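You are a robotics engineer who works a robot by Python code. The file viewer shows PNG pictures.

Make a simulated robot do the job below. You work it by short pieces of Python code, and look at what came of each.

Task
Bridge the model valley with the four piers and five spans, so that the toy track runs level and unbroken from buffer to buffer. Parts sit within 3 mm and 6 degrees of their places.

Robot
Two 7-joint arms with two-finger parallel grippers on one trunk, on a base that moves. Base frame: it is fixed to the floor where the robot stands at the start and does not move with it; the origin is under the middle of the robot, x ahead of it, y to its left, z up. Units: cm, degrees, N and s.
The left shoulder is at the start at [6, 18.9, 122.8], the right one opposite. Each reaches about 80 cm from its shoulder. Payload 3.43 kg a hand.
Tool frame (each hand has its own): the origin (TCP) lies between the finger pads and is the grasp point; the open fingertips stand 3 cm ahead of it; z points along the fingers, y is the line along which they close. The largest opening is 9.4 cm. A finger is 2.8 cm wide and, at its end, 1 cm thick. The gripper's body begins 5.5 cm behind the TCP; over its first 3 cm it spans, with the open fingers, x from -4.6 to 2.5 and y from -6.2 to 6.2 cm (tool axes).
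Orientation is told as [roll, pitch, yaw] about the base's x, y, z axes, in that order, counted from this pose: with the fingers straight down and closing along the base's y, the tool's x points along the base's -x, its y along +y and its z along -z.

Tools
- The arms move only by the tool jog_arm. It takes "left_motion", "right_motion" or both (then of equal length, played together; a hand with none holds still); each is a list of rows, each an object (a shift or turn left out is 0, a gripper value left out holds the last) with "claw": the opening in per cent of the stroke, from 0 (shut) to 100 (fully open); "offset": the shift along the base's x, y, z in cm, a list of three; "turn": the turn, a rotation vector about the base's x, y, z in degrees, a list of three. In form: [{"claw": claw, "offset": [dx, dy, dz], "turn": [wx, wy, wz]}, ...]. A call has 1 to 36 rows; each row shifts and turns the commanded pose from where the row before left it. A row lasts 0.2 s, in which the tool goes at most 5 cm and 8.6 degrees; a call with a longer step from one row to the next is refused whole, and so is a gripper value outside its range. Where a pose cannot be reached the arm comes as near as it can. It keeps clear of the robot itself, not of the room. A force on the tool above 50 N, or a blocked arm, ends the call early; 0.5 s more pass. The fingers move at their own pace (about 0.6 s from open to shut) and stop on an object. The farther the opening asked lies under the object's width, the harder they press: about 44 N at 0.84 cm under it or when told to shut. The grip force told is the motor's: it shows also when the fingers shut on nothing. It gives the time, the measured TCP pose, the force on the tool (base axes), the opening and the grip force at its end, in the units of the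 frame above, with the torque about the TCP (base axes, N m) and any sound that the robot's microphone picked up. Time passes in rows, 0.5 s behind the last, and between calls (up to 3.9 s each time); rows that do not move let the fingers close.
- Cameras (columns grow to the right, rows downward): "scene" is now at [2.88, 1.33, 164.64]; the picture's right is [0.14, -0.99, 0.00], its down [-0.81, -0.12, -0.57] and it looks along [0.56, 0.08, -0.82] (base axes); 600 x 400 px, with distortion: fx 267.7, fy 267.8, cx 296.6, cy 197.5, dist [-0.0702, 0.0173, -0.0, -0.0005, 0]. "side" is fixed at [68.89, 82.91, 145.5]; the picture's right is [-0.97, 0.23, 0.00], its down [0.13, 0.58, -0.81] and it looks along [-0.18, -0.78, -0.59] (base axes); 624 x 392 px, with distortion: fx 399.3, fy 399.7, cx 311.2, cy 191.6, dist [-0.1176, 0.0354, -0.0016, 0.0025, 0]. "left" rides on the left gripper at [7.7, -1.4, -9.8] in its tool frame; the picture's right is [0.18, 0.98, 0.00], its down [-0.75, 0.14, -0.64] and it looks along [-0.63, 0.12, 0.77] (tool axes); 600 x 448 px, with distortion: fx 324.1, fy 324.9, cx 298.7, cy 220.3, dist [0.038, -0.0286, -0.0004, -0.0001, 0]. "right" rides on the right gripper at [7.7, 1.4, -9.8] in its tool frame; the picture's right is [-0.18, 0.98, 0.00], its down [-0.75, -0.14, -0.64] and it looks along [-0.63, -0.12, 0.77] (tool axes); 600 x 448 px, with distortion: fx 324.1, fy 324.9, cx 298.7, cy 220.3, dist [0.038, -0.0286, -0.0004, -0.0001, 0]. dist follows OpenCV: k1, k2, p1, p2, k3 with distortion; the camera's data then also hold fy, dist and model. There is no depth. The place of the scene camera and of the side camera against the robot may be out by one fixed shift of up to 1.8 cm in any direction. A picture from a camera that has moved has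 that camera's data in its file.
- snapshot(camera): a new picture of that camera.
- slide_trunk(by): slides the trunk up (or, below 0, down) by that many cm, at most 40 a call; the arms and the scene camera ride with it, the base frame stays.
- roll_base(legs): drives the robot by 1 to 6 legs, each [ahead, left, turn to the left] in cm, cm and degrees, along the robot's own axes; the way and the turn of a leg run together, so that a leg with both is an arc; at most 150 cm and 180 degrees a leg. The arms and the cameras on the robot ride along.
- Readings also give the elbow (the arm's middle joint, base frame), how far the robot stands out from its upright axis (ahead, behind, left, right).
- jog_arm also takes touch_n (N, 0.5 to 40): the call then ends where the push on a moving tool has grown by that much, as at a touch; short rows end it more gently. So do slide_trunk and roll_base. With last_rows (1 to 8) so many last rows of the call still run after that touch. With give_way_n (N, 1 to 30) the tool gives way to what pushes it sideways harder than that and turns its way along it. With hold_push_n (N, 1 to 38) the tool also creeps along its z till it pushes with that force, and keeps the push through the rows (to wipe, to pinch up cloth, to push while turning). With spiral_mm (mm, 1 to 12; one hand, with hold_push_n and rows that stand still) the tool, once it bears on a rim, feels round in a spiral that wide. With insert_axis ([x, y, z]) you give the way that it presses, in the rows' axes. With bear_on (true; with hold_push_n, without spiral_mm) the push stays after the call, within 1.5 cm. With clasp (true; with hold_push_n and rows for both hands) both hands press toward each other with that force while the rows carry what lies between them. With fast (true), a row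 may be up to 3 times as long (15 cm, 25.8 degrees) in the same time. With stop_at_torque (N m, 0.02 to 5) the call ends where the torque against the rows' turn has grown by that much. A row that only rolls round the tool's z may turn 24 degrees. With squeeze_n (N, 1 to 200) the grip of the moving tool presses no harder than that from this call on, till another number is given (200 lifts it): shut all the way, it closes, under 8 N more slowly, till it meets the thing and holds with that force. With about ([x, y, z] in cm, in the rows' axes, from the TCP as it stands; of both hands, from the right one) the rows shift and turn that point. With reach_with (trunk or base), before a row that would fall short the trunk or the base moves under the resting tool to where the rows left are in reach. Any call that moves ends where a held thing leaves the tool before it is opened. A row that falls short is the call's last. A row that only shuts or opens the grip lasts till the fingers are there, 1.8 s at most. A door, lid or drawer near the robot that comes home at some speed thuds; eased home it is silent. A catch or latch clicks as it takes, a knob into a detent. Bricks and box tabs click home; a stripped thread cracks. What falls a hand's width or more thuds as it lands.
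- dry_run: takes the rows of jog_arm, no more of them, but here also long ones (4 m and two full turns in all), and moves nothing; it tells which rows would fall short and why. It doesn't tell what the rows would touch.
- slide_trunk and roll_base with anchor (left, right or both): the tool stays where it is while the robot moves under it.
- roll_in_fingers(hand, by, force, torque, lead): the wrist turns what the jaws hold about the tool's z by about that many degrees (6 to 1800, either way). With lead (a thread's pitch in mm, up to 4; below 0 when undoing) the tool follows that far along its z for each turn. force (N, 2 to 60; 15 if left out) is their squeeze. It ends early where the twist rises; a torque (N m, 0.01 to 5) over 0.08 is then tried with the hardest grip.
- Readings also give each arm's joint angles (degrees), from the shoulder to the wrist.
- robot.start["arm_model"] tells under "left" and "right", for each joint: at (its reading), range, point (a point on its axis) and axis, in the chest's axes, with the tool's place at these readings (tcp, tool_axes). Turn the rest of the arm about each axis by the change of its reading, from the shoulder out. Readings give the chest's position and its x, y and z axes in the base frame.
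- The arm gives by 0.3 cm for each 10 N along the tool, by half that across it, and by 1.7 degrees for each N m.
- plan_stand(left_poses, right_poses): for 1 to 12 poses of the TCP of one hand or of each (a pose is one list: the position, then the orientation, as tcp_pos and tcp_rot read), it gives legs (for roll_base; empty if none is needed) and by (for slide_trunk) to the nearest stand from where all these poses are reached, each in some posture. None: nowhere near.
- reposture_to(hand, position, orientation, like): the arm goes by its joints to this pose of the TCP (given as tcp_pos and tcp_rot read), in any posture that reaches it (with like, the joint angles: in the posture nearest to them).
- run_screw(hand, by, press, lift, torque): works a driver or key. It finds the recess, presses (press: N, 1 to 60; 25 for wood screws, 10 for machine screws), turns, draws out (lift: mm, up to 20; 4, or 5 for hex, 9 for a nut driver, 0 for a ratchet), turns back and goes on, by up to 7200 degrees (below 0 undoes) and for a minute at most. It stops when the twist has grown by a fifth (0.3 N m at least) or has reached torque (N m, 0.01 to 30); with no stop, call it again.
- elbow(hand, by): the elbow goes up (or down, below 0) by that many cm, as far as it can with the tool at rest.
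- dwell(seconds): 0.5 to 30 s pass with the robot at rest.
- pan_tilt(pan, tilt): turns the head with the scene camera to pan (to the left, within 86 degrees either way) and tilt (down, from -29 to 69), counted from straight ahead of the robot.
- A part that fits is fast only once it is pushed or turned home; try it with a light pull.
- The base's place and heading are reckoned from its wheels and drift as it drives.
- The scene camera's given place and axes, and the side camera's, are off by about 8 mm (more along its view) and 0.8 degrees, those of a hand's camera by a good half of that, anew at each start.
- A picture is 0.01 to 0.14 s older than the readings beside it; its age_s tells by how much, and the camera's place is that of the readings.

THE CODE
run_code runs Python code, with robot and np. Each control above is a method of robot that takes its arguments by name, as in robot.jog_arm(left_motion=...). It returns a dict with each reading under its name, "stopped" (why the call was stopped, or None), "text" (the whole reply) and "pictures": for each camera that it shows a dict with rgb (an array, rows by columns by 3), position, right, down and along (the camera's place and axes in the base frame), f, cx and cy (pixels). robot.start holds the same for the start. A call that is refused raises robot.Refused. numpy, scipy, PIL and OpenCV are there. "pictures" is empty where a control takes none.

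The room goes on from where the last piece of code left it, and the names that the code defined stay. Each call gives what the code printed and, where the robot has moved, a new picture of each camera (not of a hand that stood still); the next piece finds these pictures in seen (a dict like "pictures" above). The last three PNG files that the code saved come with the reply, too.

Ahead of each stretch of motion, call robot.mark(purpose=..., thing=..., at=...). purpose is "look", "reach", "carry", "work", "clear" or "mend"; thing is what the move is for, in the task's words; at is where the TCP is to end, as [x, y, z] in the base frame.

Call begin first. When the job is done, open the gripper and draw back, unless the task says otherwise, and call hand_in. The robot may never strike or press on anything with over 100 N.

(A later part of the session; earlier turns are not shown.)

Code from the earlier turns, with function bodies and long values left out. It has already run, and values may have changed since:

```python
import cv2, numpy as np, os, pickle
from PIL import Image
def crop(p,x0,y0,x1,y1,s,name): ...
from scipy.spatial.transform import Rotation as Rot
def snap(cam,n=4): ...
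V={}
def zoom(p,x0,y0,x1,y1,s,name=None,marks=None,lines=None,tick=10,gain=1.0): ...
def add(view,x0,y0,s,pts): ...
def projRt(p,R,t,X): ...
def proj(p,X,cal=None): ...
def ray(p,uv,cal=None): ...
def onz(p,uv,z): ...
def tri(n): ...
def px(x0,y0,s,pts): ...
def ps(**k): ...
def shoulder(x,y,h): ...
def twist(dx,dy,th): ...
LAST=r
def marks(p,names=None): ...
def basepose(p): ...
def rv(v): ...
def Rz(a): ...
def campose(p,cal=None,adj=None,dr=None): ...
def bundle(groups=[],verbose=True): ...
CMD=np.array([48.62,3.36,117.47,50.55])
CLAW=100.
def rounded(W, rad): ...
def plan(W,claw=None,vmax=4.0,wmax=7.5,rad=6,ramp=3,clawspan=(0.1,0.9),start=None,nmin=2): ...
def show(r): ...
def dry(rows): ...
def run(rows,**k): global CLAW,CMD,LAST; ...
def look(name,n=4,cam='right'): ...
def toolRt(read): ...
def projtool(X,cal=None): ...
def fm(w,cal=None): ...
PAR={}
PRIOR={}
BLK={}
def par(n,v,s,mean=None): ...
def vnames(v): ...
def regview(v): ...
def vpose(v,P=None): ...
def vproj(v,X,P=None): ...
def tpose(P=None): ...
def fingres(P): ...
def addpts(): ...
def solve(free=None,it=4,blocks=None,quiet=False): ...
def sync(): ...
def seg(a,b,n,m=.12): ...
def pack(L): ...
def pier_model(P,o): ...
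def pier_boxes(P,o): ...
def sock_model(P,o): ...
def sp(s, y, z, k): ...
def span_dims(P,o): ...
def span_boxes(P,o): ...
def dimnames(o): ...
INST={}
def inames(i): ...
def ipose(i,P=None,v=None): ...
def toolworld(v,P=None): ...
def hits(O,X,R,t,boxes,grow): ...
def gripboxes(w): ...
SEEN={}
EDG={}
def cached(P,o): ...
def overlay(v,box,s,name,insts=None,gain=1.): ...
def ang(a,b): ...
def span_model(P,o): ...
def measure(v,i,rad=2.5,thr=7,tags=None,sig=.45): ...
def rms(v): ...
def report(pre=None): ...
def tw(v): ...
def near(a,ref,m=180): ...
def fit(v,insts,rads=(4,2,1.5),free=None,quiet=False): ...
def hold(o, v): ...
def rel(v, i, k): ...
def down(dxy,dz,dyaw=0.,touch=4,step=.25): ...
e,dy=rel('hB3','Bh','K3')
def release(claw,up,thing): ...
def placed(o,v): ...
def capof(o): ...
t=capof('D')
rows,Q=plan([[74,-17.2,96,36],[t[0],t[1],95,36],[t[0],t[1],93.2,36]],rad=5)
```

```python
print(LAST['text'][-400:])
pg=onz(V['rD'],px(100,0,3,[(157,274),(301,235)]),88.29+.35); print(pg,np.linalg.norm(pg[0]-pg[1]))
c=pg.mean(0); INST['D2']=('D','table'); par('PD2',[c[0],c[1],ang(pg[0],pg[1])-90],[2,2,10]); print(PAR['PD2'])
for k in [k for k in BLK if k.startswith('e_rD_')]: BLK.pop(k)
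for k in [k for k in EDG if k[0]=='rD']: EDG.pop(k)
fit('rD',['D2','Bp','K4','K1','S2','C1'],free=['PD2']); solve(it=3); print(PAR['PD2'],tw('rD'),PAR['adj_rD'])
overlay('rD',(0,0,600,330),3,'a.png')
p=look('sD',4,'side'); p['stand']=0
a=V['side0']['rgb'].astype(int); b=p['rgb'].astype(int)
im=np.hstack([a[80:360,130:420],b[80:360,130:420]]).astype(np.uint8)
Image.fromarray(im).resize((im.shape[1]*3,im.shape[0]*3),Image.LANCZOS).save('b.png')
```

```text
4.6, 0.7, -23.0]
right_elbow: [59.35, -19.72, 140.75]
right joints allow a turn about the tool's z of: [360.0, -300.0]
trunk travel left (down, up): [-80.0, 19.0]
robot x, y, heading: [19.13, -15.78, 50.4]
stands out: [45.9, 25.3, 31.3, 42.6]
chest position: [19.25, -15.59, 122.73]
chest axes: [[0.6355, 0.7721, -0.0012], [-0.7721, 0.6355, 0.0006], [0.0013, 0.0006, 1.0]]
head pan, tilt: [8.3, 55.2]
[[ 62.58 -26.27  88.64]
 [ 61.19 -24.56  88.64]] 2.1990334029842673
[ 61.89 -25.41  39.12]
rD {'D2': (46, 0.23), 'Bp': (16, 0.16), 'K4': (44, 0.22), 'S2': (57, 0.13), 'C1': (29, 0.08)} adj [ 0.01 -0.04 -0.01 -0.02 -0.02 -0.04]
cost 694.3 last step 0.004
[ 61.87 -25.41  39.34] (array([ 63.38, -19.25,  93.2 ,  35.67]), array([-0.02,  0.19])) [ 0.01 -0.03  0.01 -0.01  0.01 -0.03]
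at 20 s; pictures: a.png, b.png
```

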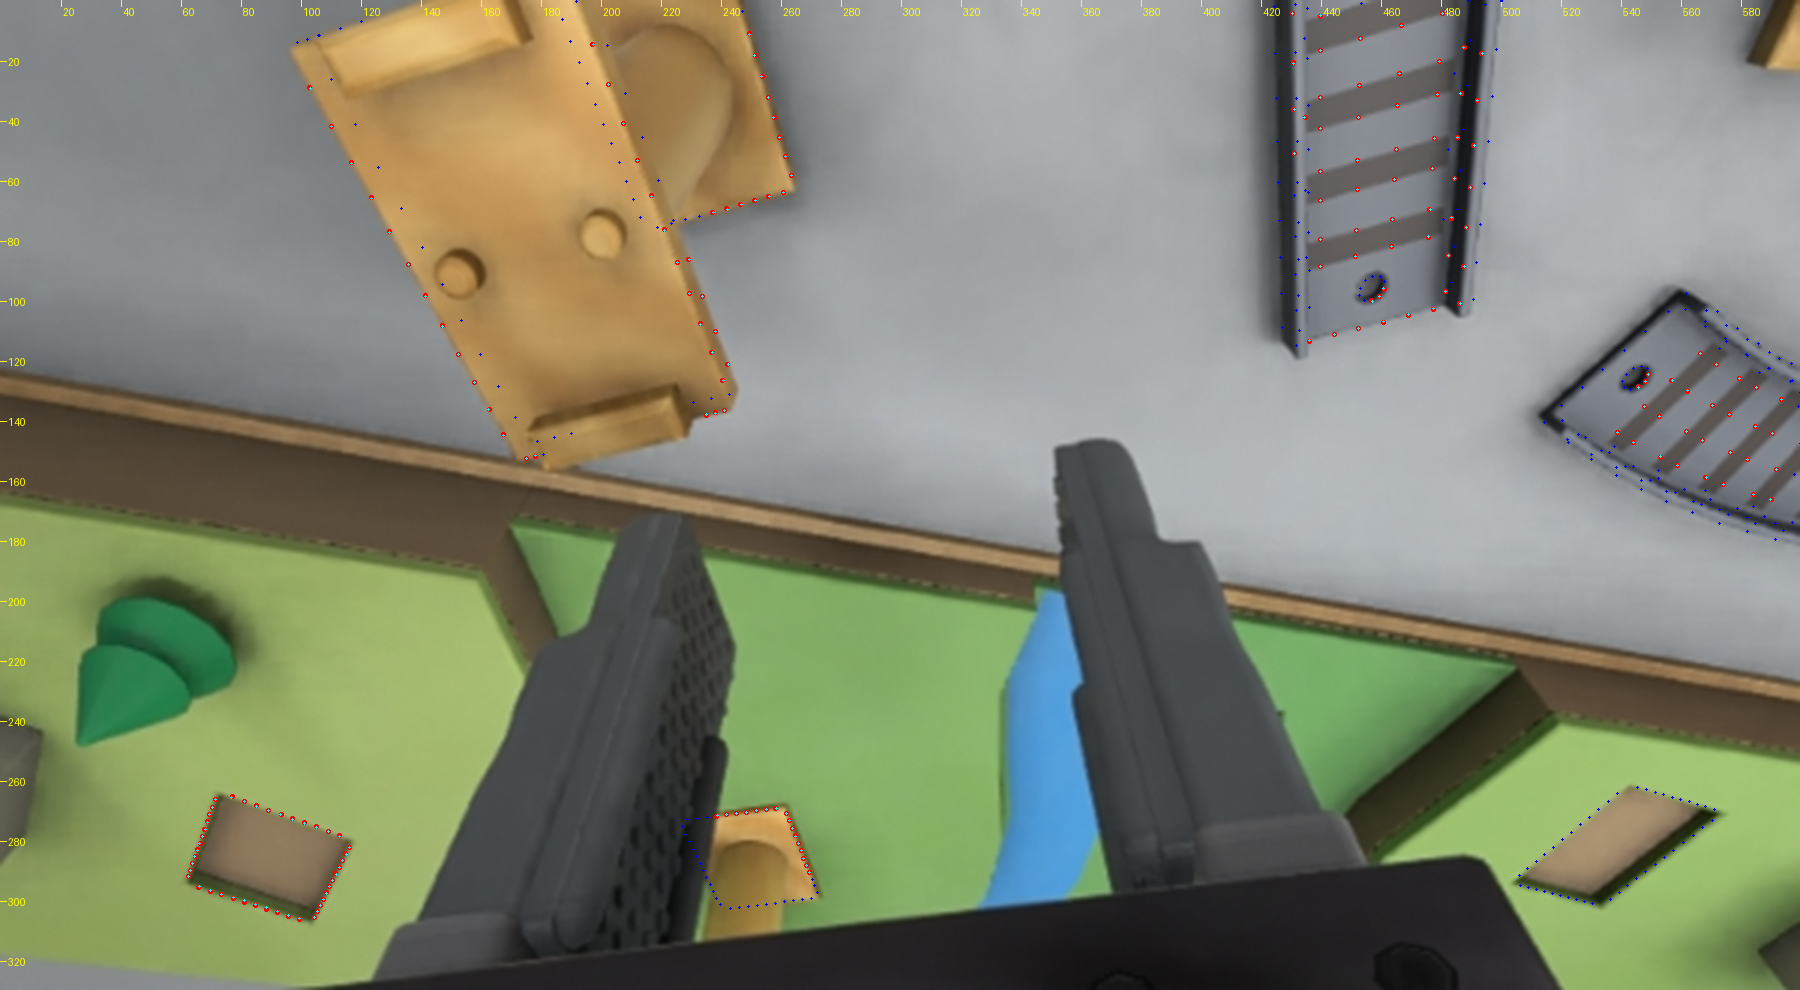

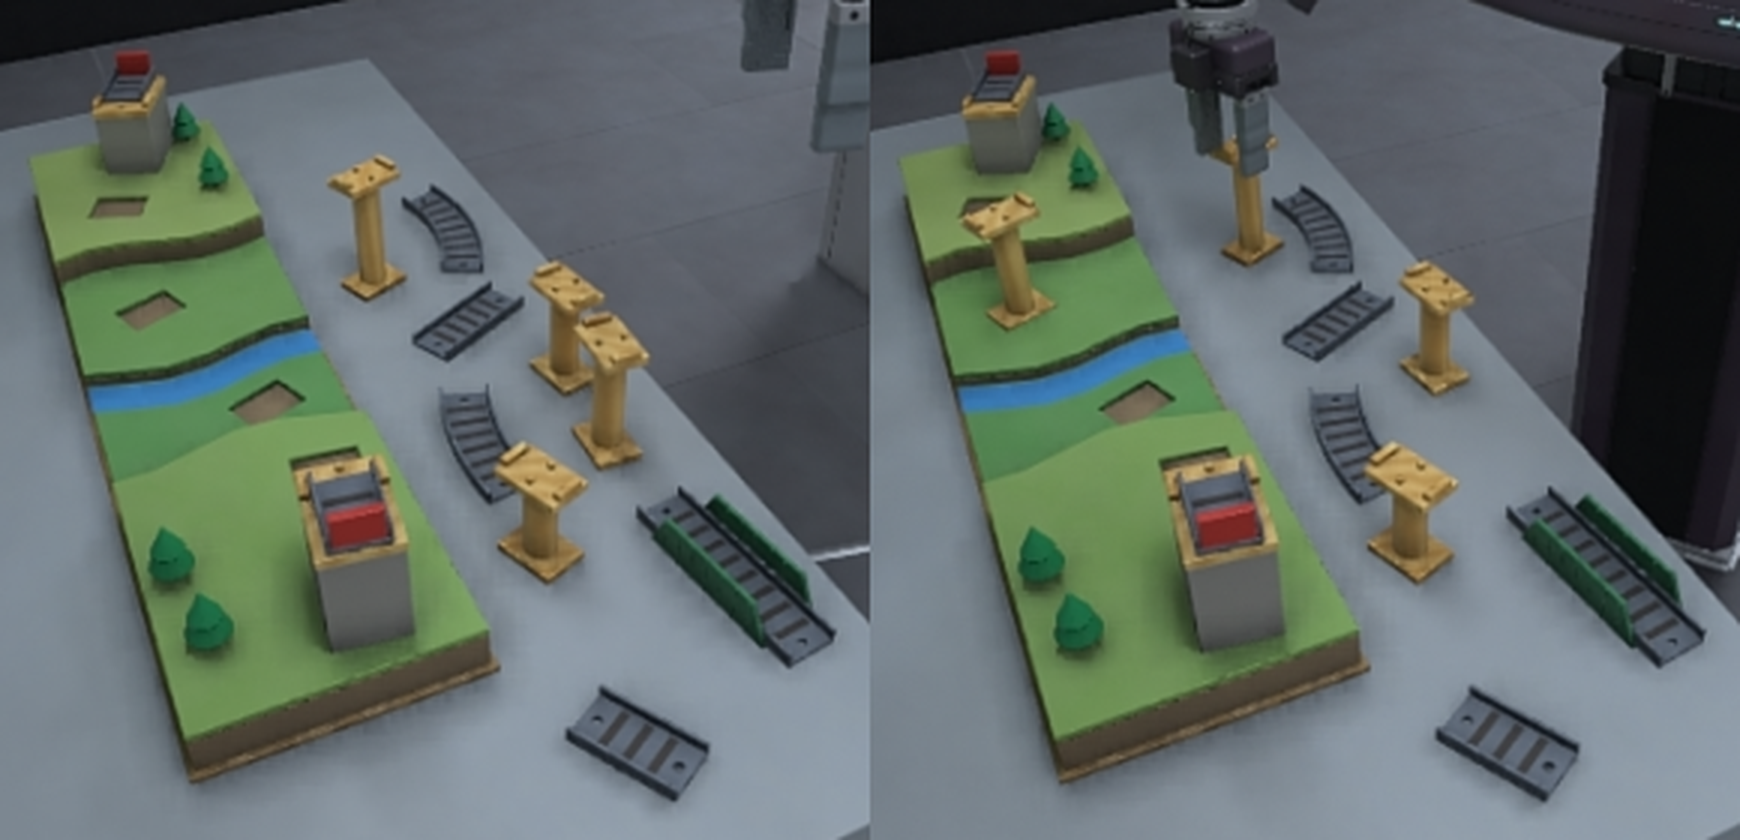

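```python
def to_obj(v,i,dz,yaw_off=0.):
    cur,_=tw(v); R,t=ipose(i); y=near(np.degrees(np.arctan2(R[1,0],R[0,0]))+yaw_off,cur[3])
    return np.r_[t+[0,0,dz],y]-cur
d=to_obj('rD','D2',4.6); print(d)
robot.mark(purpose='reach',thing='pier',at=[float(a) for a in capof('D2')+[0,0,1.5]])
rows,Q=plan([CMD+d],vmax=2.5,ramp=2)
run(rows); p=look('rD2'); fit('rD2',['D2','Bp','K4','K2','S2','C1','C2']); solve(it=3)
d=to_obj('rD2','D2',1.5); print(d,tw('rD2'))
if EDG.get(('rD2','D2')) and len(EDG[('rD2','D2')][0])>40 and np.hypot(*d[:2])<.5:
    rows,Q=plan([CMD+d*[1,1,.5,1],CMD+d],vmax=1.8,ramp=2); run(rows)
    p=look('rD3'); fit('rD3',['D2','Bp','K4','K2','S2','C1','C2']); solve(it=3)
    d=to_obj('rD3','D2',1.5); print(Rz(-CMD[3])@d[:3],d[3],tw('rD3'))
```

```text
[-1.52 -6.15 -0.28  3.67]
t 21.4 stopped None pos [62.14, -25.57, 93.06] rot [-0.1, -0.1, 39.7] F [-0.1, 0.5, 0.2] T [0.02, 0.01, -0.04] w 5.42 gf 0.1 
 q [56.6, 17.8, 50.2, 111.9, -13.9, -0.2, -32.1] chest [19.21, -15.62, 122.73] cmd [ 61.93 -25.48  92.92  39.67]
  > right joints allow a turn about the tool's z of: [360.0, -290.0]
rD2 {'D2': (52, 0.27), 'K4': (13, 0.16), 'S2': (88, 0.21), 'C1': (23, 0.15), 'C2': (11, 0.29)} adj [-0.08  0.01 -0.   -0.07  0.07 -0.05]
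cost 724.4 last step 0.022
[-0.07  0.08 -3.19 -0.44] (array([ 61.95, -25.5 ,  93.02,  39.79]), array([-0.12, -0.08]))
t 22.6 stopped None pos [61.95, -25.36, 89.65] rot [0.0, 0.0, 39.3] F [-0.3, 0.0, -0.6] T [0.0, -0.01, -0.04] w 5.42 gf 0.0 
 q [56.3, 17.2, 63.0, 99.7, -13.0, 0.0, -32.0] chest [19.21, -15.62, 122.73] cmd [ 61.86 -25.39  89.72  39.22]
  > right joints allow a turn about the tool's z of: [360.0, -290.0]
rD3 {'D2': (54, 0.28), 'S2': (92, 0.24), 'C1': (13, 0.53), 'C2': (15, 0.43)} adj [ 0.03  0.16 -0.08  0.1   0.19 -0.04]
cost 774.3 last step 0.018
[-0.06 -0.01  0.2 ] 0.020238864072950946 (array([ 61.92, -25.39,  89.62,  39.3 ]), array([0.06, 0.15]))
at 23 s; pictures: scene, right, side
```

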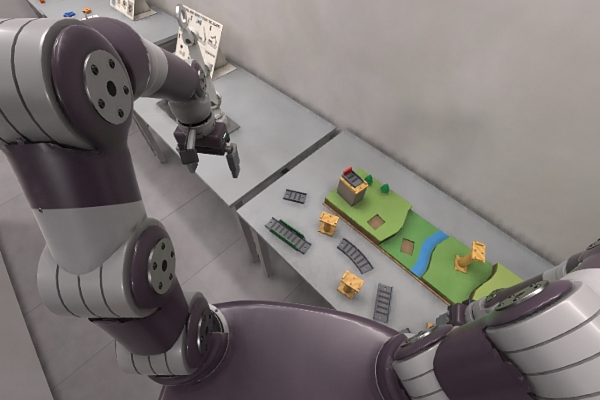

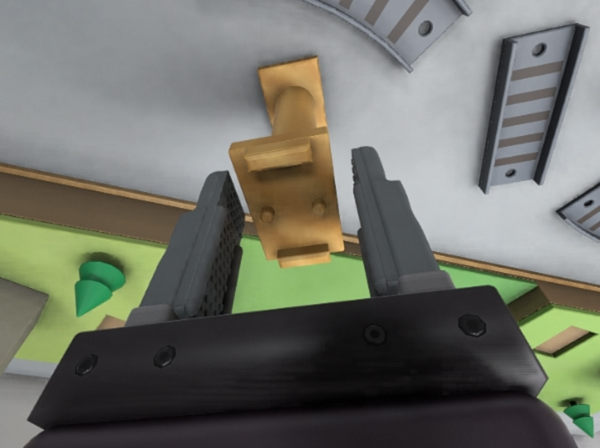

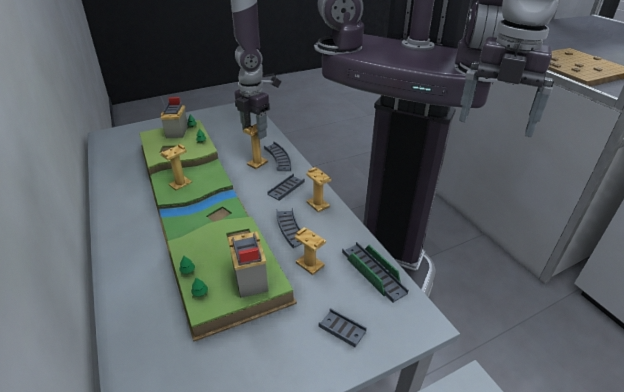

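```python
def hold(o,v,src=None):
    i=o+'h'; Ru,tu=toolworld(v); R,t=ipose(src or o); Rl=Ru.T@R; tl=Ru.T@(t-tu); y=np.degrees(np.arctan2(Rl[1,0],Rl[0,0]))
    w=Rot.from_matrix(Rl@Rz(-y)).as_rotvec(degrees=True)
    INST[i]=(o,'held'); par('P'+i,[*tl,y,w[0],w[1]],[.3,.3,.3,2,1,1]); return i
r=run([dict(claw=0)],squeeze_n=25)
p=look('gD'); fit('gD',['S2','C1','C2']); hold('D','gD','D2'); print(PAR['PDh'])
fit('gD',['S2','C1','C2','Dh']); print(PAR['PDh'])
k=PAR['PK2']; zh=k[2]+4+PAR['HD'][0]-PAR['PDh'][2]
rows,Q=plan([CMD+[0,0.3,7.5,0],[k[0],k[1],zh+2,k[3]],[k[0],k[1],zh,k[3]]],rad=5)
if 3.6<r['right_gripper_width']<3.9 and 'every row' in dry(rows):
    robot.mark(purpose='carry',thing='pier',at=[float(k[0]),float(k[1]),float(zh-4.5)])
    run(rows); p=look('hD'); fit('hD',['Dh','K2','K1','Bp']); solve(it=3); print(tw('hD'),PAR['PDh'],PAR['PK2']); e,dy=rel('hD','Dh','K2')
    overlay('hD',(220,10,380,170),6,'a.png')
```

```text
t 24.0 stopped None pos [61.98, -25.42, 89.67] rot [0.0, 0.3, 39.3] F [0.4, 1.0, 0.5] T [0.06, -0.05, 0.01] w 3.71 gf 26.2 
 q [56.2, 17.1, 62.9, 99.7, -13.0, 0.6, -32.0] chest [19.22, -15.61, 122.73] cmd [ 61.86 -25.39  89.72  39.22]
  > right joints allow a turn about the tool's z of: [360.0, -290.0]
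gD {'S2': (91, 0.15), 'C1': (13, 0.43), 'C2': (15, 0.32)} adj [ 0.02 -0.    0.08  0.09 -0.03 -0.08]
[ 0.02 -0.04 -1.38  0.07 -0.15 -0.34]
gD {'S2': (91, 0.15), 'C1': (14, 0.42), 'C2': (15, 0.32), 'Dh': (46, 0.22)} adj [ 0.02 -0.    0.09  0.08 -0.03 -0.08]
[ 0.01 -0.01 -1.35 -0.04 -0.15 -0.31]
dry: every row is in reach
t 26.7 stopped None pos [74.79, -0.59, 95.08] rot [-0.1, 0.1, 35.7] F [0.0, -1.0, -1.0] T [0.0, 0.0, -0.04] w 3.71 gf 25.6 
 q [19.5, 48.7, 13.2, 90.2, -0.1, 27.9, -4.6] chest [19.23, -15.4, 123.11] cmd [74.56 -0.42 95.09 35.8 ]
  > right joints allow a turn about the tool's z of: [170.0, -160.0]
hD {'Dh': (47, 0.28), 'K2': (24, 0.35), 'K1': (44, 0.17), 'Bp': (52, 0.54)} adj [-0.02  0.01 -0.09  0.   -0.02  0.13]
cost 858.2 last step 0.007
(array([74.78, -0.52, 95.07, 35.9 ]), array([0.04, 0.07])) [ 0.01 -0.01 -1.36  0.02 -0.12 -0.27] [74.58 -0.43 77.19 35.79]
foot - socket (socket axes) [ 0.17 -0.22  3.98] yaw 0.13 lean [-0.2   0.08]
at 27 s; pictures: scene, right, side, a.png
```

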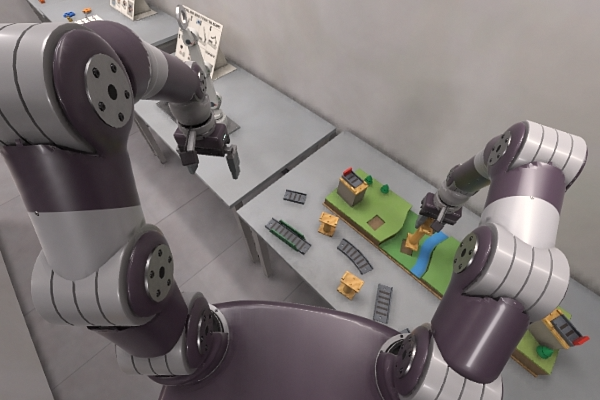

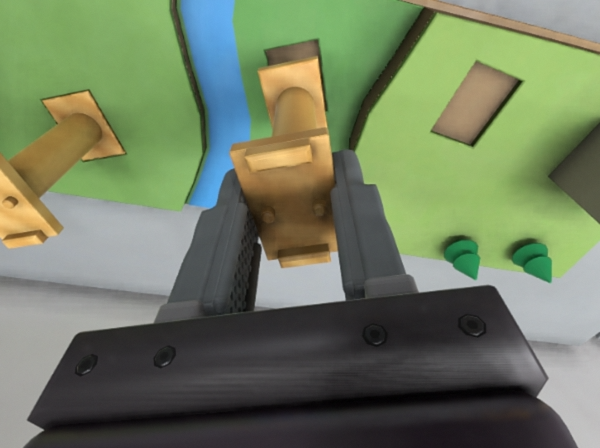

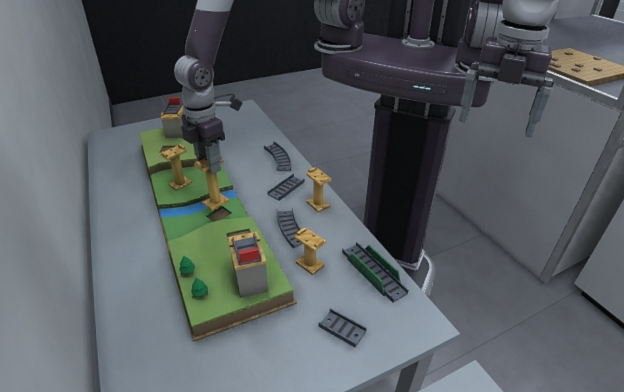

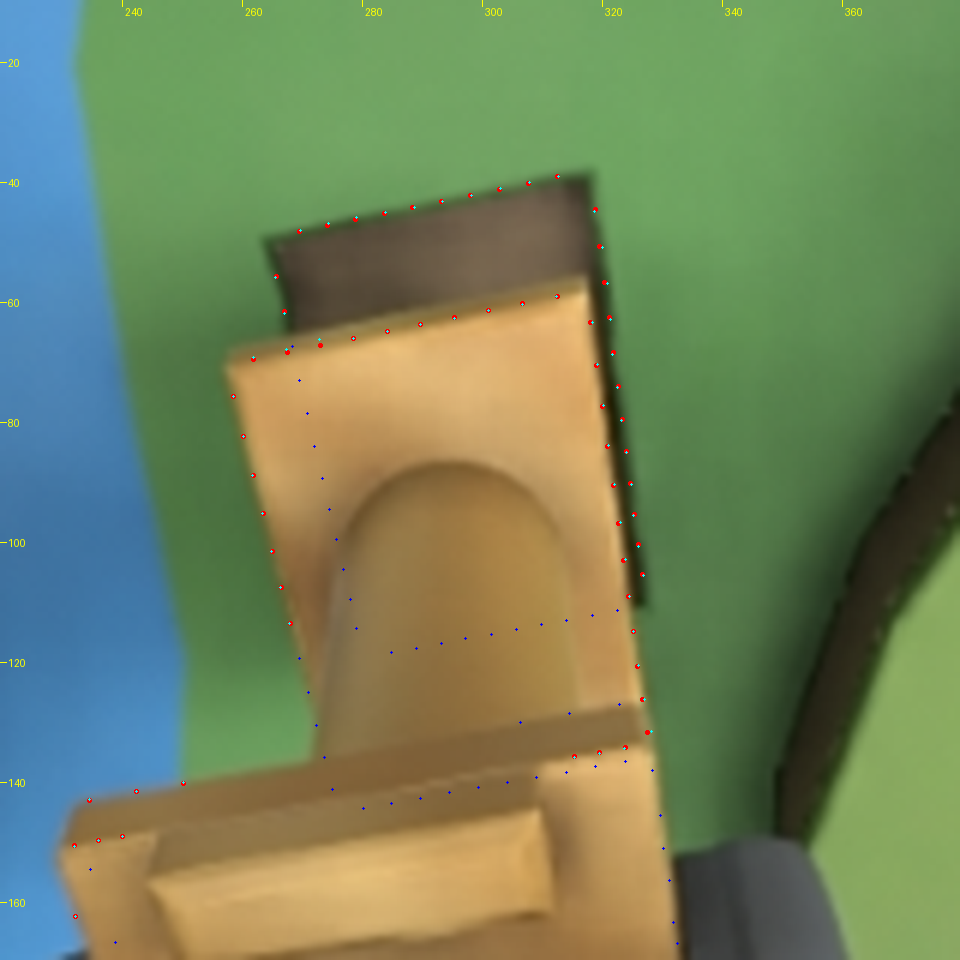

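```python
d=np.r_[-e[:2]*.85,-(e[2]-.6),-dy]
rows,Q=plan([CMD+d*[1,1,.6,1],CMD+d],vmax=1.6,ramp=2)
run(rows); p=look('hD2'); fit('hD2',['Dh','K2','K1','Bp']); solve(it=3); print(tw('hD2'),PAR['PDh'],PAR['PK2']); e,dy=rel('hD2','Dh','K2')
overlay('hD2',(235,45,345,145),7,'a.png')
```

```text
t 27.9 stopped None pos [74.19, -0.36, 91.64] rot [-0.1, 0.1, 35.7] F [-0.9, 0.9, -0.9] T [0.01, -0.02, -0.02] w 3.71 gf 25.7 
 q [19.0, 52.7, 14.7, 88.3, -0.2, 24.3, -4.0] chest [19.24, -15.39, 123.11] cmd [74.34 -0.35 91.71 35.67]
  > right joints allow a turn about the tool's z of: [170.0, -170.0]
hD2 {'Dh': (47, 0.2), 'K1': (44, 0.14), 'Bp': (44, 0.36)} adj [ 0.03  0.01  0.1   0.03 -0.01  0.11]
cost 883.7 last step 0.002
(array([74.22, -0.4 , 91.73, 35.83]), array([-0.02, -0.02])) [ 0.02 -0.02 -1.36  0.06 -0.12 -0.25] [74.58 -0.44 77.18 35.79]
foot - socket (socket axes) [-0.19  0.19  0.65] yaw 0.11 lean [-0.28  0.14]
at 28 s; pictures: scene, right, side, a.png
```

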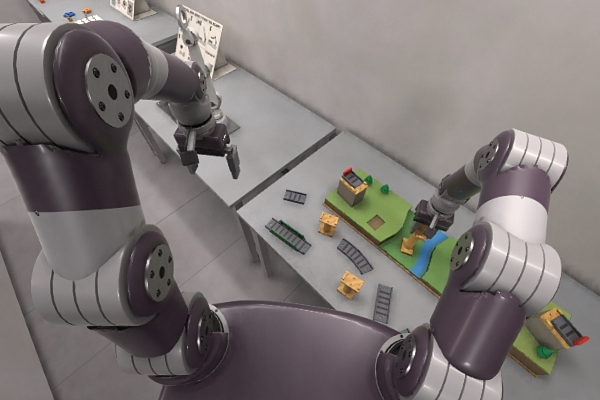

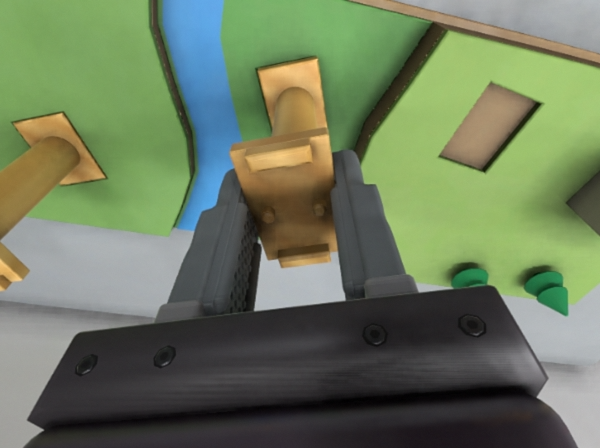

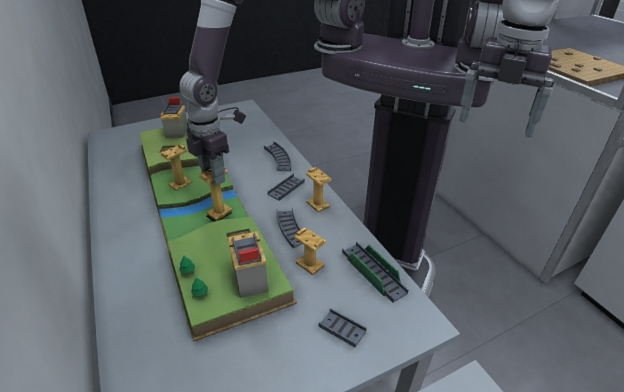

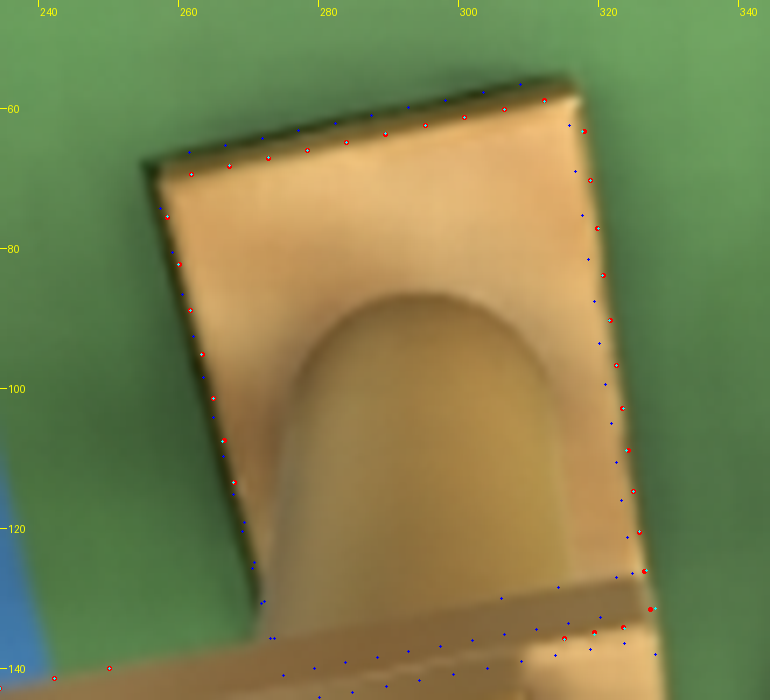

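```python
def corr(v,e,g=.5):
    # command change that aims at the target, trusting only a part of the arm's present settling error
    err=tw(v)[0][:2]-CMD[:2]
    return -e[:2]+(1-g)*err
dxy=corr('hD2',e,.6); print(dxy)
run([dict(offset=[float(dxy[0]*.6),float(dxy[1]*.6),-.2]),dict(offset=[float(dxy[0]*.4),float(dxy[1]*.4),-.2])])
p=look('hD3'); fit('hD3',['Dh','K2','K1','Bp']); print(tw('hD3')); e,dy=rel('hD3','Dh','K2')
if np.abs(Rz(-35.8)@e)[:2].max()<.1:
    r=down(-e[:2]*.6,-(e[2]+1.1))
    p=look('hD4'); fit('hD4',['Dh','K1','Bp']); print(tw('hD4'),PAR['PDh']); e,dy=rel('hD4','Dh','K2')
    zoom(p,235,45,345,145,7,'a.png')
```

```text
[ 0.22 -0.06]
t 28.6 stopped None pos [74.52, -0.48, 91.26] rot [-0.1, 0.1, 35.7] F [-0.8, -0.5, -0.9] T [-0.02, -0.03, 0.01] w 3.71 gf 26.0 
 q [19.2, 53.8, 14.6, 87.3, -0.2, 24.4, -4.3] chest [19.24, -15.38, 123.11] cmd [74.56 -0.41 91.31 35.67]
  > right joints allow a turn about the tool's z of: [170.0, -170.0]
hD3 {'Dh': (47, 0.19), 'K2': (10, 0.1), 'K1': (44, 0.13), 'Bp': (43, 0.24)} adj [-0.07  0.02 -0.09  0.12  0.    0.1 ]
(array([74.53, -0.43, 91.22, 35.83]), array([-0.02,  0.09]))
foot - socket (socket axes) [ 0.01 -0.01  0.14] yaw 0.11 lean [-0.17  0.13]
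t 30.2 stopped stopped in row 5 (right hand): the force on the tool changed by as much as was asked; the commanded pose now lies on the row's line, as far along as the tool got pos [74.5, -0.28, 90.53] rot [-0.1, 0.1, 35.7] F [0.6, -0.5, 0.7] T [0.03, -0.02, -0.01] w 3.71 gf 26.3 
 q [19.2, 54.6, 14.9, 86.7, -0.3, 23.8, -4.2] chest [19.24, -15.39, 123.11] cmd [74.5  -0.28 90.53 35.7 ]
  > right joints allow a turn about the tool's z of: [170.0, -160.0]
  > stopped in row 5 (right hand): the force on the tool changed by as much as was asked; the commanded pose now lies on the row's line, as far along as the tool got
hD4 {'Dh': (47, 0.2), 'K1': (44, 0.14), 'Bp': (39, 0.2)} adj [-0.12  0.15 -0.02  0.09  0.05  0.08]
(array([74.52, -0.43, 90.58, 35.87]), array([-0.01,  0.02])) [ 0.02 -0.02 -1.37  0.07 -0.1  -0.25]
foot - socket (socket axes) [ 0.02 -0.   -0.51] yaw 0.16 lean [-0.24  0.12]
at 30 s; pictures: scene, right, side, a.png
```

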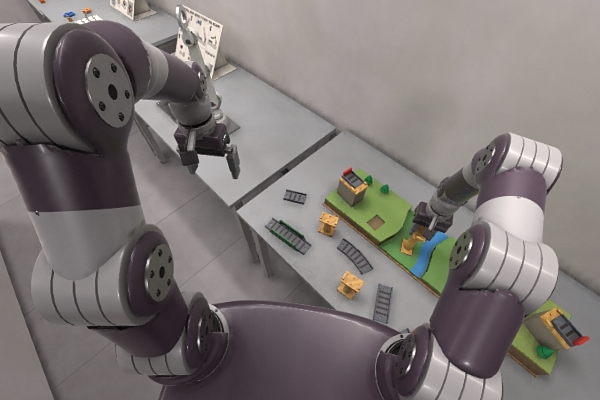

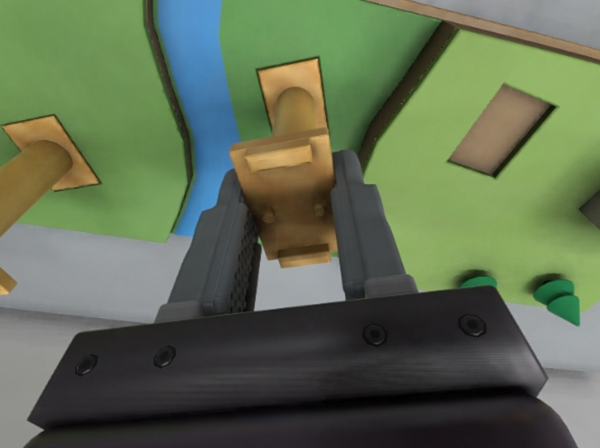

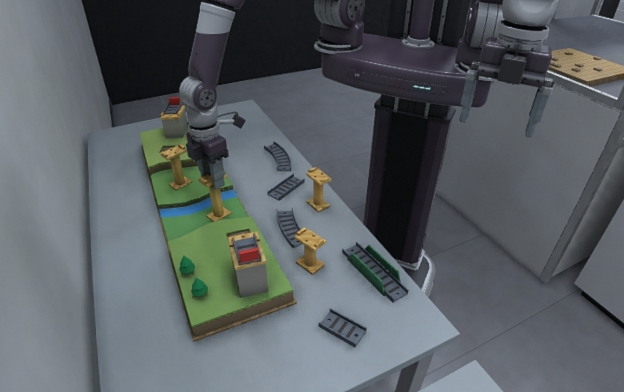

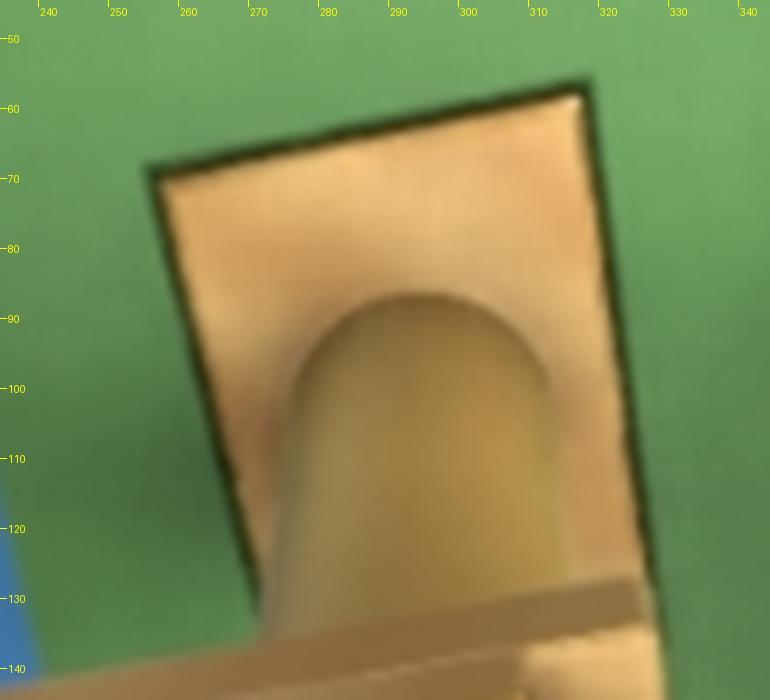

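```python
CMD[:]=[74.55,-0.41,90.56,35.67]
def run(rows,**k):
    global CMD,CLAW,LAST
    r=robot.jog_arm(right_motion=rows,**k); LAST=r
    tot=np.sum([np.r_[row.get('offset',[0,0,0]),row.get('turn',[0,0,0])[2]] for row in rows],0)
    if r['stopped'] is None: CMD=CMD+tot
    elif 'touch_n' in k: CMD=CMD+tot; CMD[2]=r['right_tcp_pos'][2]
    else: CMD=np.r_[r['right_tcp_pos'],CMD[3]+((r['right_tcp_rot'][2]-CMD[3]+180)%360-180)]
    for row in rows: CLAW=row.get('claw',CLAW)
    show(r); return r
def show(r):
    print('t',r['t'],'pos',r['right_tcp_pos'],'rot',r['right_tcp_rot'],'F',r['right_force'],'w',r['right_gripper_width'],'gf',r['right_finger_force'],'q',r['right_joint angles'],'cmd',CMD)
    known=('t:','left_','right_','right joints','trunk travel','robot x','stands out','chest','head pan')
    for l in r['text'].split('\n'):
        if not l.startswith(known): print('  >',l[:200])
placed('D','hD4')
release(58,4,'pier'); p=look('cD'); fit('cD',['Dp','Bp','K1'],free=['PDp']); solve(it=3); print(PAR['PDp'],PAR['PK2'])
t=capof('C'); y=PAR['PC'][2]
robot.mark(purpose='reach',thing='pier',at=[float(a) for a in t+[0,0,1.4]])
rows,Q=plan([[62,-.6,95,70],[t[0],t[1],93.5,y],[t[0],t[1],t[2]+5,y]],rad=5)
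if 'every row' in dry(rows):
    run(rows); p=look('rC'); fit('rC',['C','A','C1','SG','S1','K1'])
    print(tw('rC'),to_obj('rC','C',1.4))
```

```text
t 31.8 pos [74.54, -0.35, 94.41] rot [-0.1, 0.1, 35.7] F [0.2, -1.0, -0.2] w 5.39 gf 0.1 q [19.0, 49.1, 14.0, 89.7, -0.2, 27.2, -4.1] cmd [74.55 -0.41 94.56 35.67]
cD {'Dp': (56, 0.18), 'Bp': (52, 0.25), 'K1': (44, 0.11)} adj [-0.02 -0.01  0.04  0.03  0.02  0.03]
cost 937.8 last step 0.003
[74.58 -0.49 89.22 35.79  0.08 -0.06] [74.58 -0.47 77.2  35.75]
dry: every row is in reach
t 34.9 pos [47.79, -0.88, 90.54] rot [0.0, -0.1, 113.1] F [-0.2, -0.2, 0.7] w 5.39 gf 0.1 q [-14.4, 36.7, 33.2, 120.6, -0.4, -10.7, -47.9] cmd [ 47.74  -0.98  90.57 113.16]
rC {'C': (55, 0.28), 'C1': (71, 0.26), 'SG': (11, 0.11), 'K1': (16, 0.13)} adj [ 0.16  0.01 -0.04 -0.12  0.06 -0.03]
(array([ 47.83,  -1.06,  90.68, 113.28]), array([ 0.14, -0.03])) [-0.08  0.09 -3.71 -0.11]
at 35 s; pictures: scene, right, side
```

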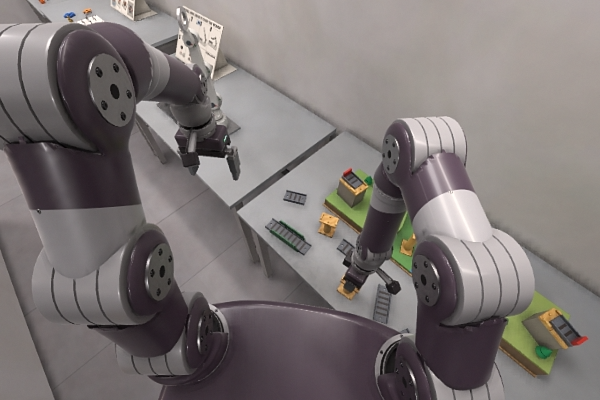

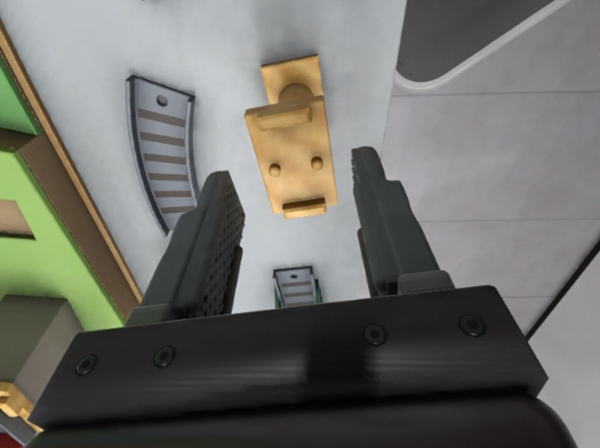

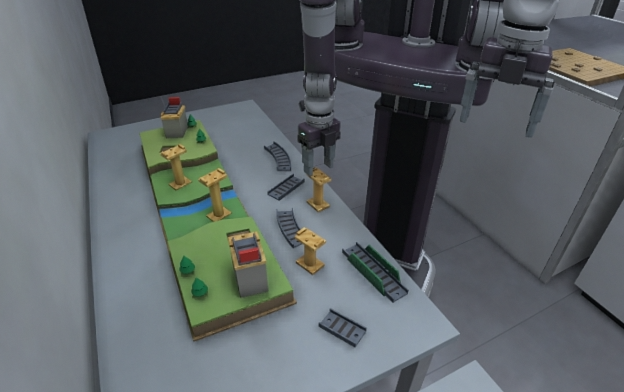

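```python
def aim(v,i,dz,yaw_off=0.):
    R,t=ipose(i); y=near(np.degrees(np.arctan2(R[1,0],R[0,0]))+yaw_off,CMD[3]); return np.r_[t+[0,0,dz],y-.08]
def grasp_pier(o,v,ctx,src=None):
    src=src or o
    solve(it=3,quiet=True); T=aim(v,src,1.4); d=T-CMD
    rows,Q=plan([CMD+d*[1,1,.5,1],CMD+d],vmax=1.6,ramp=2); run(rows)
    v2=v+'2'; look(v2); fit(v2,[src]+ctx); solve(it=3,quiet=True)
    d=to_obj(v2,src,1.4); dl=Rz(-CMD[3])@d[:3]; print('cap - tcp',dl,d[3])
    if len(EDG.get((v2,src),[[]])[0])<35 or abs(dl[1])>.13 or abs(dl[0])>.3: print('NOT CLOSED'); return False
    r=run([dict(claw=0)],squeeze_n=25)
    g='g'+o; look(g); fit(g,ctx); hold(o,g,src); fit(g,ctx+[o+'h']); print(PAR['P'+o+'h'])
    return 3.6<r['right_gripper_width']<3.9
ok=grasp_pier('C','rC',['C1','SG','K1','A'])
k=PAR['PK1']; zh=k[2]+4+PAR['HC'][0]-PAR['PCh'][2]
rows,Q=plan([CMD+[0.3,0,9.5,0],[k[0],k[1],zh+2,k[3]],[k[0],k[1],zh,k[3]]],rad=5)
if ok and 'every row' in dry(rows):
    robot.mark(purpose='carry',thing='pier',at=[float(k[0]),float(k[1]),float(zh-4.5)])
    run(rows); p=look('hC'); fit('hC',['Ch','K1','Dp']); solve(it=3); print(tw('hC'),PAR['PCh'],PAR['PK1']); e,dy=rel('hC','Ch','K1')
    overlay('hC',(220,10,380,170),5,'a.png')
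```

```text
t 36.1 pos [47.55, -1.13, 86.79] rot [0.1, -0.1, 113.1] F [0.1, 0.3, 0.1] w 5.39 gf 0.1 q [-14.4, 42.3, 35.3, 116.2, -0.5, -13.8, -47.8] cmd [ 47.72  -0.99  86.96 113.06]
rC2 {'C': (55, 0.37), 'C1': (74, 0.16)} adj [ 0.03  0.02 -0.07 -0.15  0.12 -0.  ]
cap - tcp [ 0.19 -0.11 -0.01] -0.031200064261383886
t 37.3 pos [47.67, -1.13, 86.83] rot [0.2, 0.1, 113.2] F [-0.8, -0.3, 1.1] w 3.7 gf 22.4 q [-14.4, 42.3, 35.1, 116.0, -0.3, -13.3, -47.9] cmd [ 47.72  -0.99  86.96 113.06]
gC {'C1': (87, 0.16)} adj [ 0.08  0.01  0.    0.01 -0.02  0.04]
gC {'C1': (87, 0.16), 'Ch': (46, 0.29)} adj [ 0.08  0.01  0.    0.01 -0.02  0.04]
[ 0.11 -0.02 -1.41  0.15 -0.58 -0.08]
dry: every row is in reach
t 41.7 pos [69.57, 12.22, 95.17] rot [-0.3, -0.1, 5.7] F [-0.2, 0.2, 0.0] w 3.7 gf 22.2 q [2.8, 54.7, 9.5, 79.7, -0.3, 36.0, 42.3] cmd [69.8  12.13 95.16  5.77]
hC {'Ch': (46, 0.34), 'K1': (14, 0.19), 'Dp': (68, 0.27)} adj [-0.08  0.07  0.13  0.25  0.1   0.02]
cost 1072.1 last step 0.003
(array([69.62, 12.3 , 95.31,  5.79]), array([-0.03, -0.05])) [ 0.06 -0.02 -1.4   0.17 -0.52 -0.13] [69.8  12.09 80.04  5.76]
foot - socket (socket axes) [-0.06  0.11  4.16] yaw 0.2 lean [-0.18  0.55]
at 42 s; pictures: scene, right, side, a.png
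```

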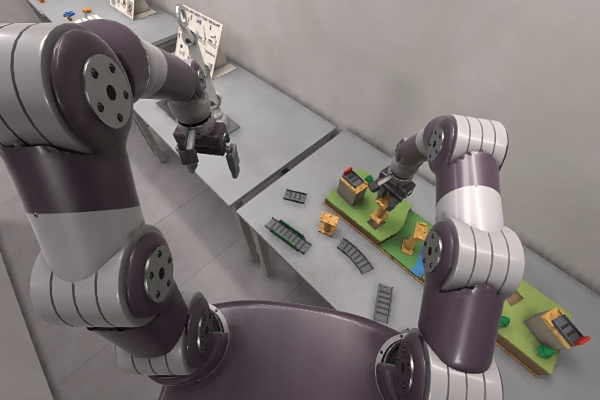

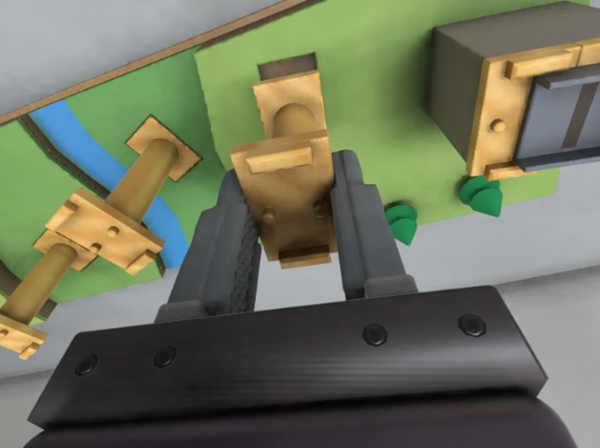

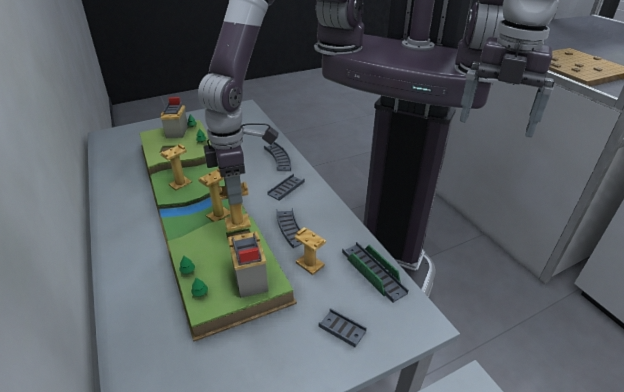

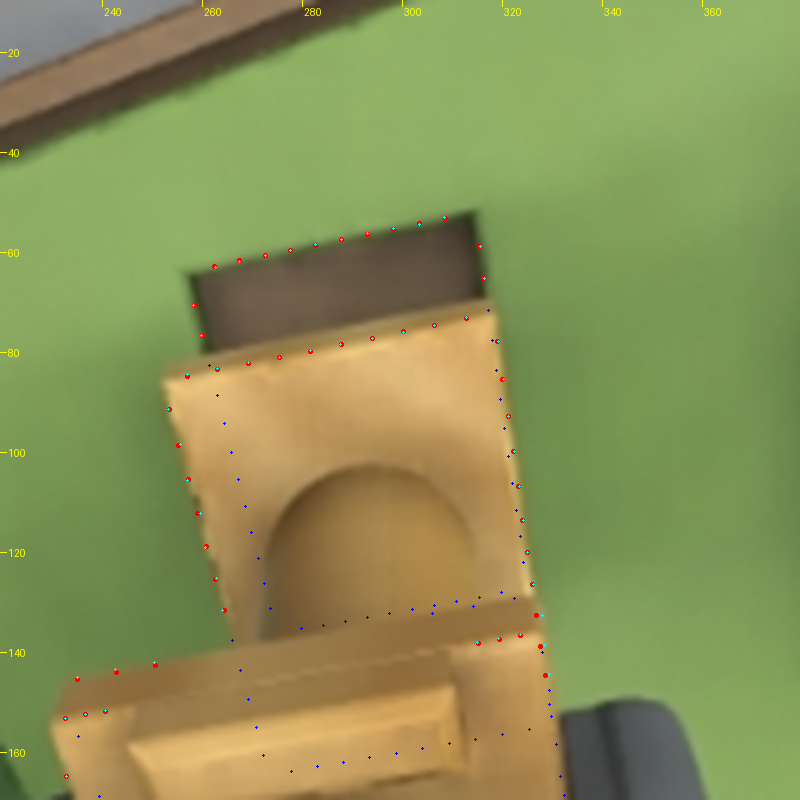

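```python
def seat_pier(o,K,v,ctx,g=.15):
    i=o+'h'; e,dy=rel(v,i,K); zerr=tw(v)[0][2]-CMD[2]
    d=np.r_[corr(v,e,g),-(e[2]-.35)+zerr*.7,-dy]
    rows,Q=plan([CMD+d*[1,1,.5,1],CMD+d*[1,1,.9,1]],vmax=1.6,ramp=1.5)
    rows+= [dict(offset=[0.,0.,float(d[2]*.07)]),dict(offset=[0.,0.,float(d[2]*.03)])]
    run(rows); v2=v+'2'; look(v2); fit(v2,[i,K]+ctx); solve(it=2,quiet=True); print(tw(v2)); e,dy=rel(v2,i,K)
    if np.abs(Rz(-PAR['P'+K][3])@e)[:2].max()>.16: print('NOT SET'); return False
    r=down(corr(v2,e,.6),-(e[2]+1.1))
    v3=v+'3'; look(v3); fit(v3,[i]+ctx); print(tw(v3),PAR['P'+i]); e,dy=rel(v3,i,K)
    zoom(V[v3],235,45,345,155,6,'a.png'); return e[2]<-.38
ok=seat_pier('C','K1','hC',['Dp','Bp']); print(ok)
```

```text
foot - socket (socket axes) [-0.06  0.11  4.16] yaw 0.2 lean [-0.18  0.55]
t 43.3 pos [69.58, 12.26, 91.7] rot [-0.3, 0.0, 5.8] F [-0.1, 0.4, -0.9] w 3.7 gf 22.0 q [2.8, 59.4, 10.6, 76.9, -0.4, 33.1, 42.3] cmd [69.72 12.17 91.46  5.57]
hC2 {'Ch': (44, 0.3), 'Dp': (71, 0.35)} adj [ 0.01 -0.09  0.18  0.21  0.1  -0.03]
(array([69.62, 12.25, 91.65,  5.85]), array([-0.08,  0.06]))
foot - socket (socket axes) [-0.09  0.05  0.52] yaw 0.26 lean [-0.07  0.59]
t 45.1 pos [69.76, 12.21, 90.6] rot [-0.3, 0.0, 5.8] F [1.1, -0.2, 0.2] w 3.7 gf 22.1 q [3.0, 60.8, 10.8, 76.0, -0.3, 32.4, 42.0] cmd [69.78 12.16 90.6   5.57]
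  > stopped in row 7 (right hand): the force on the tool changed by as much as was asked; the commanded pose now lies on the row's line, as far along as the tool got
hC3 {'Ch': (44, 0.33), 'Dp': (69, 0.33)} adj [-0.05 -0.05  0.1   0.17  0.14 -0.02]
(array([69.72, 12.16, 90.69,  5.78]), array([-0.03,  0.03])) [ 0.06 -0.02 -1.39  0.17 -0.47 -0.15]
foot - socket (socket axes) [ 0.   -0.04 -0.44] yaw 0.19 lean [-0.12  0.5 ]
True
at 45 s; pictures: scene, right, side, a.png
```

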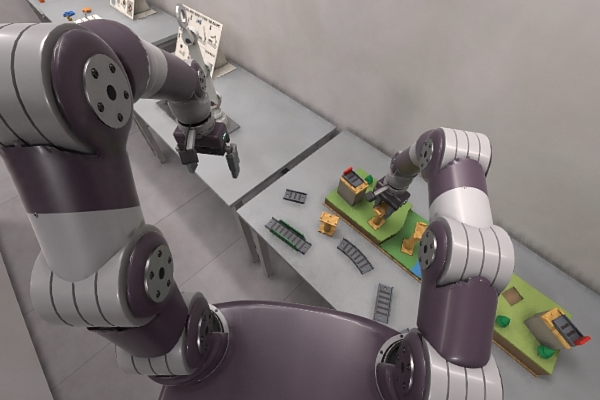

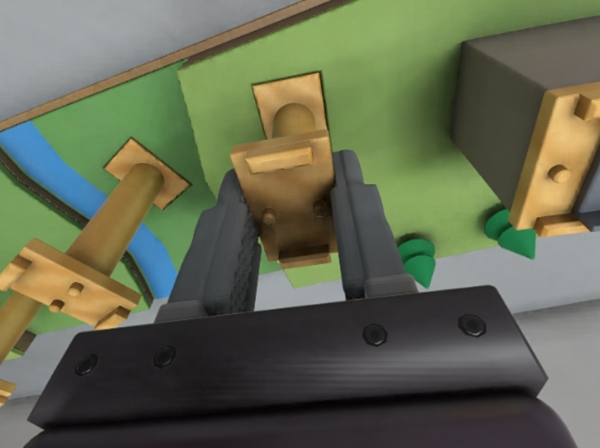

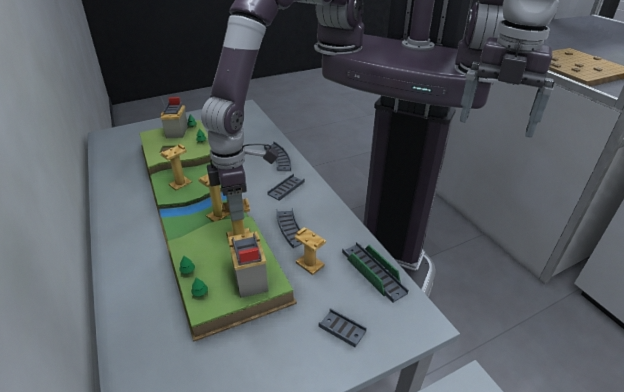

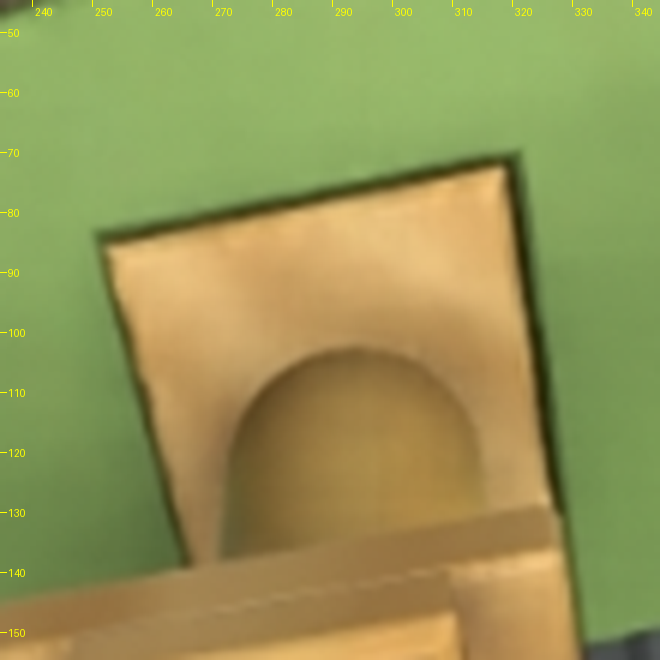

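```python
placed('C','hC3'); PAR['PCp'][4:]=0; PAR['PCp'][:2]=PAR['PK1'][:2]; PRIOR['PCp'][0][:]=PAR['PCp']
release(58,4,'pier'); p=look('cC'); fit('cC',['Cp','Dp','Bp'],free=['PCp']); solve(it=3); print(PAR['PCp'],PAR['PK1'])
t=capof('A'); y=PAR['PA'][2]-180
robot.mark(purpose='reach',thing='pier',at=[float(a) for a in t+[0,0,1.4]])
rows,Q=plan([[t[0],t[1],94.6,y],[t[0],t[1],t[2]+5,y]],rad=5)
if 'every row' in dry(rows):
    run(rows); p=look('rA'); fit('rA',['A','C1','SG','S2','Cp','Dp'])
    print(tw('rA'),to_obj('rA','A',1.4))
```

```text
t 46.9 pos [69.86, 12.3, 94.6] rot [-0.3, 0.0, 5.8] F [-0.2, -0.2, 0.2] w 5.45 gf 0.1 q [3.1, 55.5, 10.1, 78.7, -0.3, 35.7, 42.0] cmd [69.78 12.16 94.6   5.57]
cC {'Cp': (53, 0.18), 'Dp': (62, 0.27), 'Bp': (21, 0.25)} adj [-0.07  0.08 -0.    0.06  0.09  0.03]
cost 1177.0 last step 0.003
[69.8  12.02 89.23  5.79  0.13 -0.03] [69.8  12.08 80.05  5.74]
dry: every row is in reach
t 49.5 pos [54.34, 20.31, 89.4] rot [-0.3, 0.2, -55.6] F [-0.3, 0.2, -0.1] w 5.45 gf 0.1 q [-18.1, 60.0, 13.6, 77.0, 0.6, 29.4, 123.7] cmd [ 54.5   20.26  89.17 -55.71]
rA {'A': (54, 0.22), 'C1': (52, 0.27), 'SG': (38, 0.15)} adj [-0.05  0.11 -0.05 -0.04  0.08  0.06]
(array([ 54.34,  20.35,  89.4 , -55.5 ]), array([-0.36,  0.15])) [ 0.16 -0.1  -3.83 -0.21]
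at 50 s; pictures: scene, right, side
```

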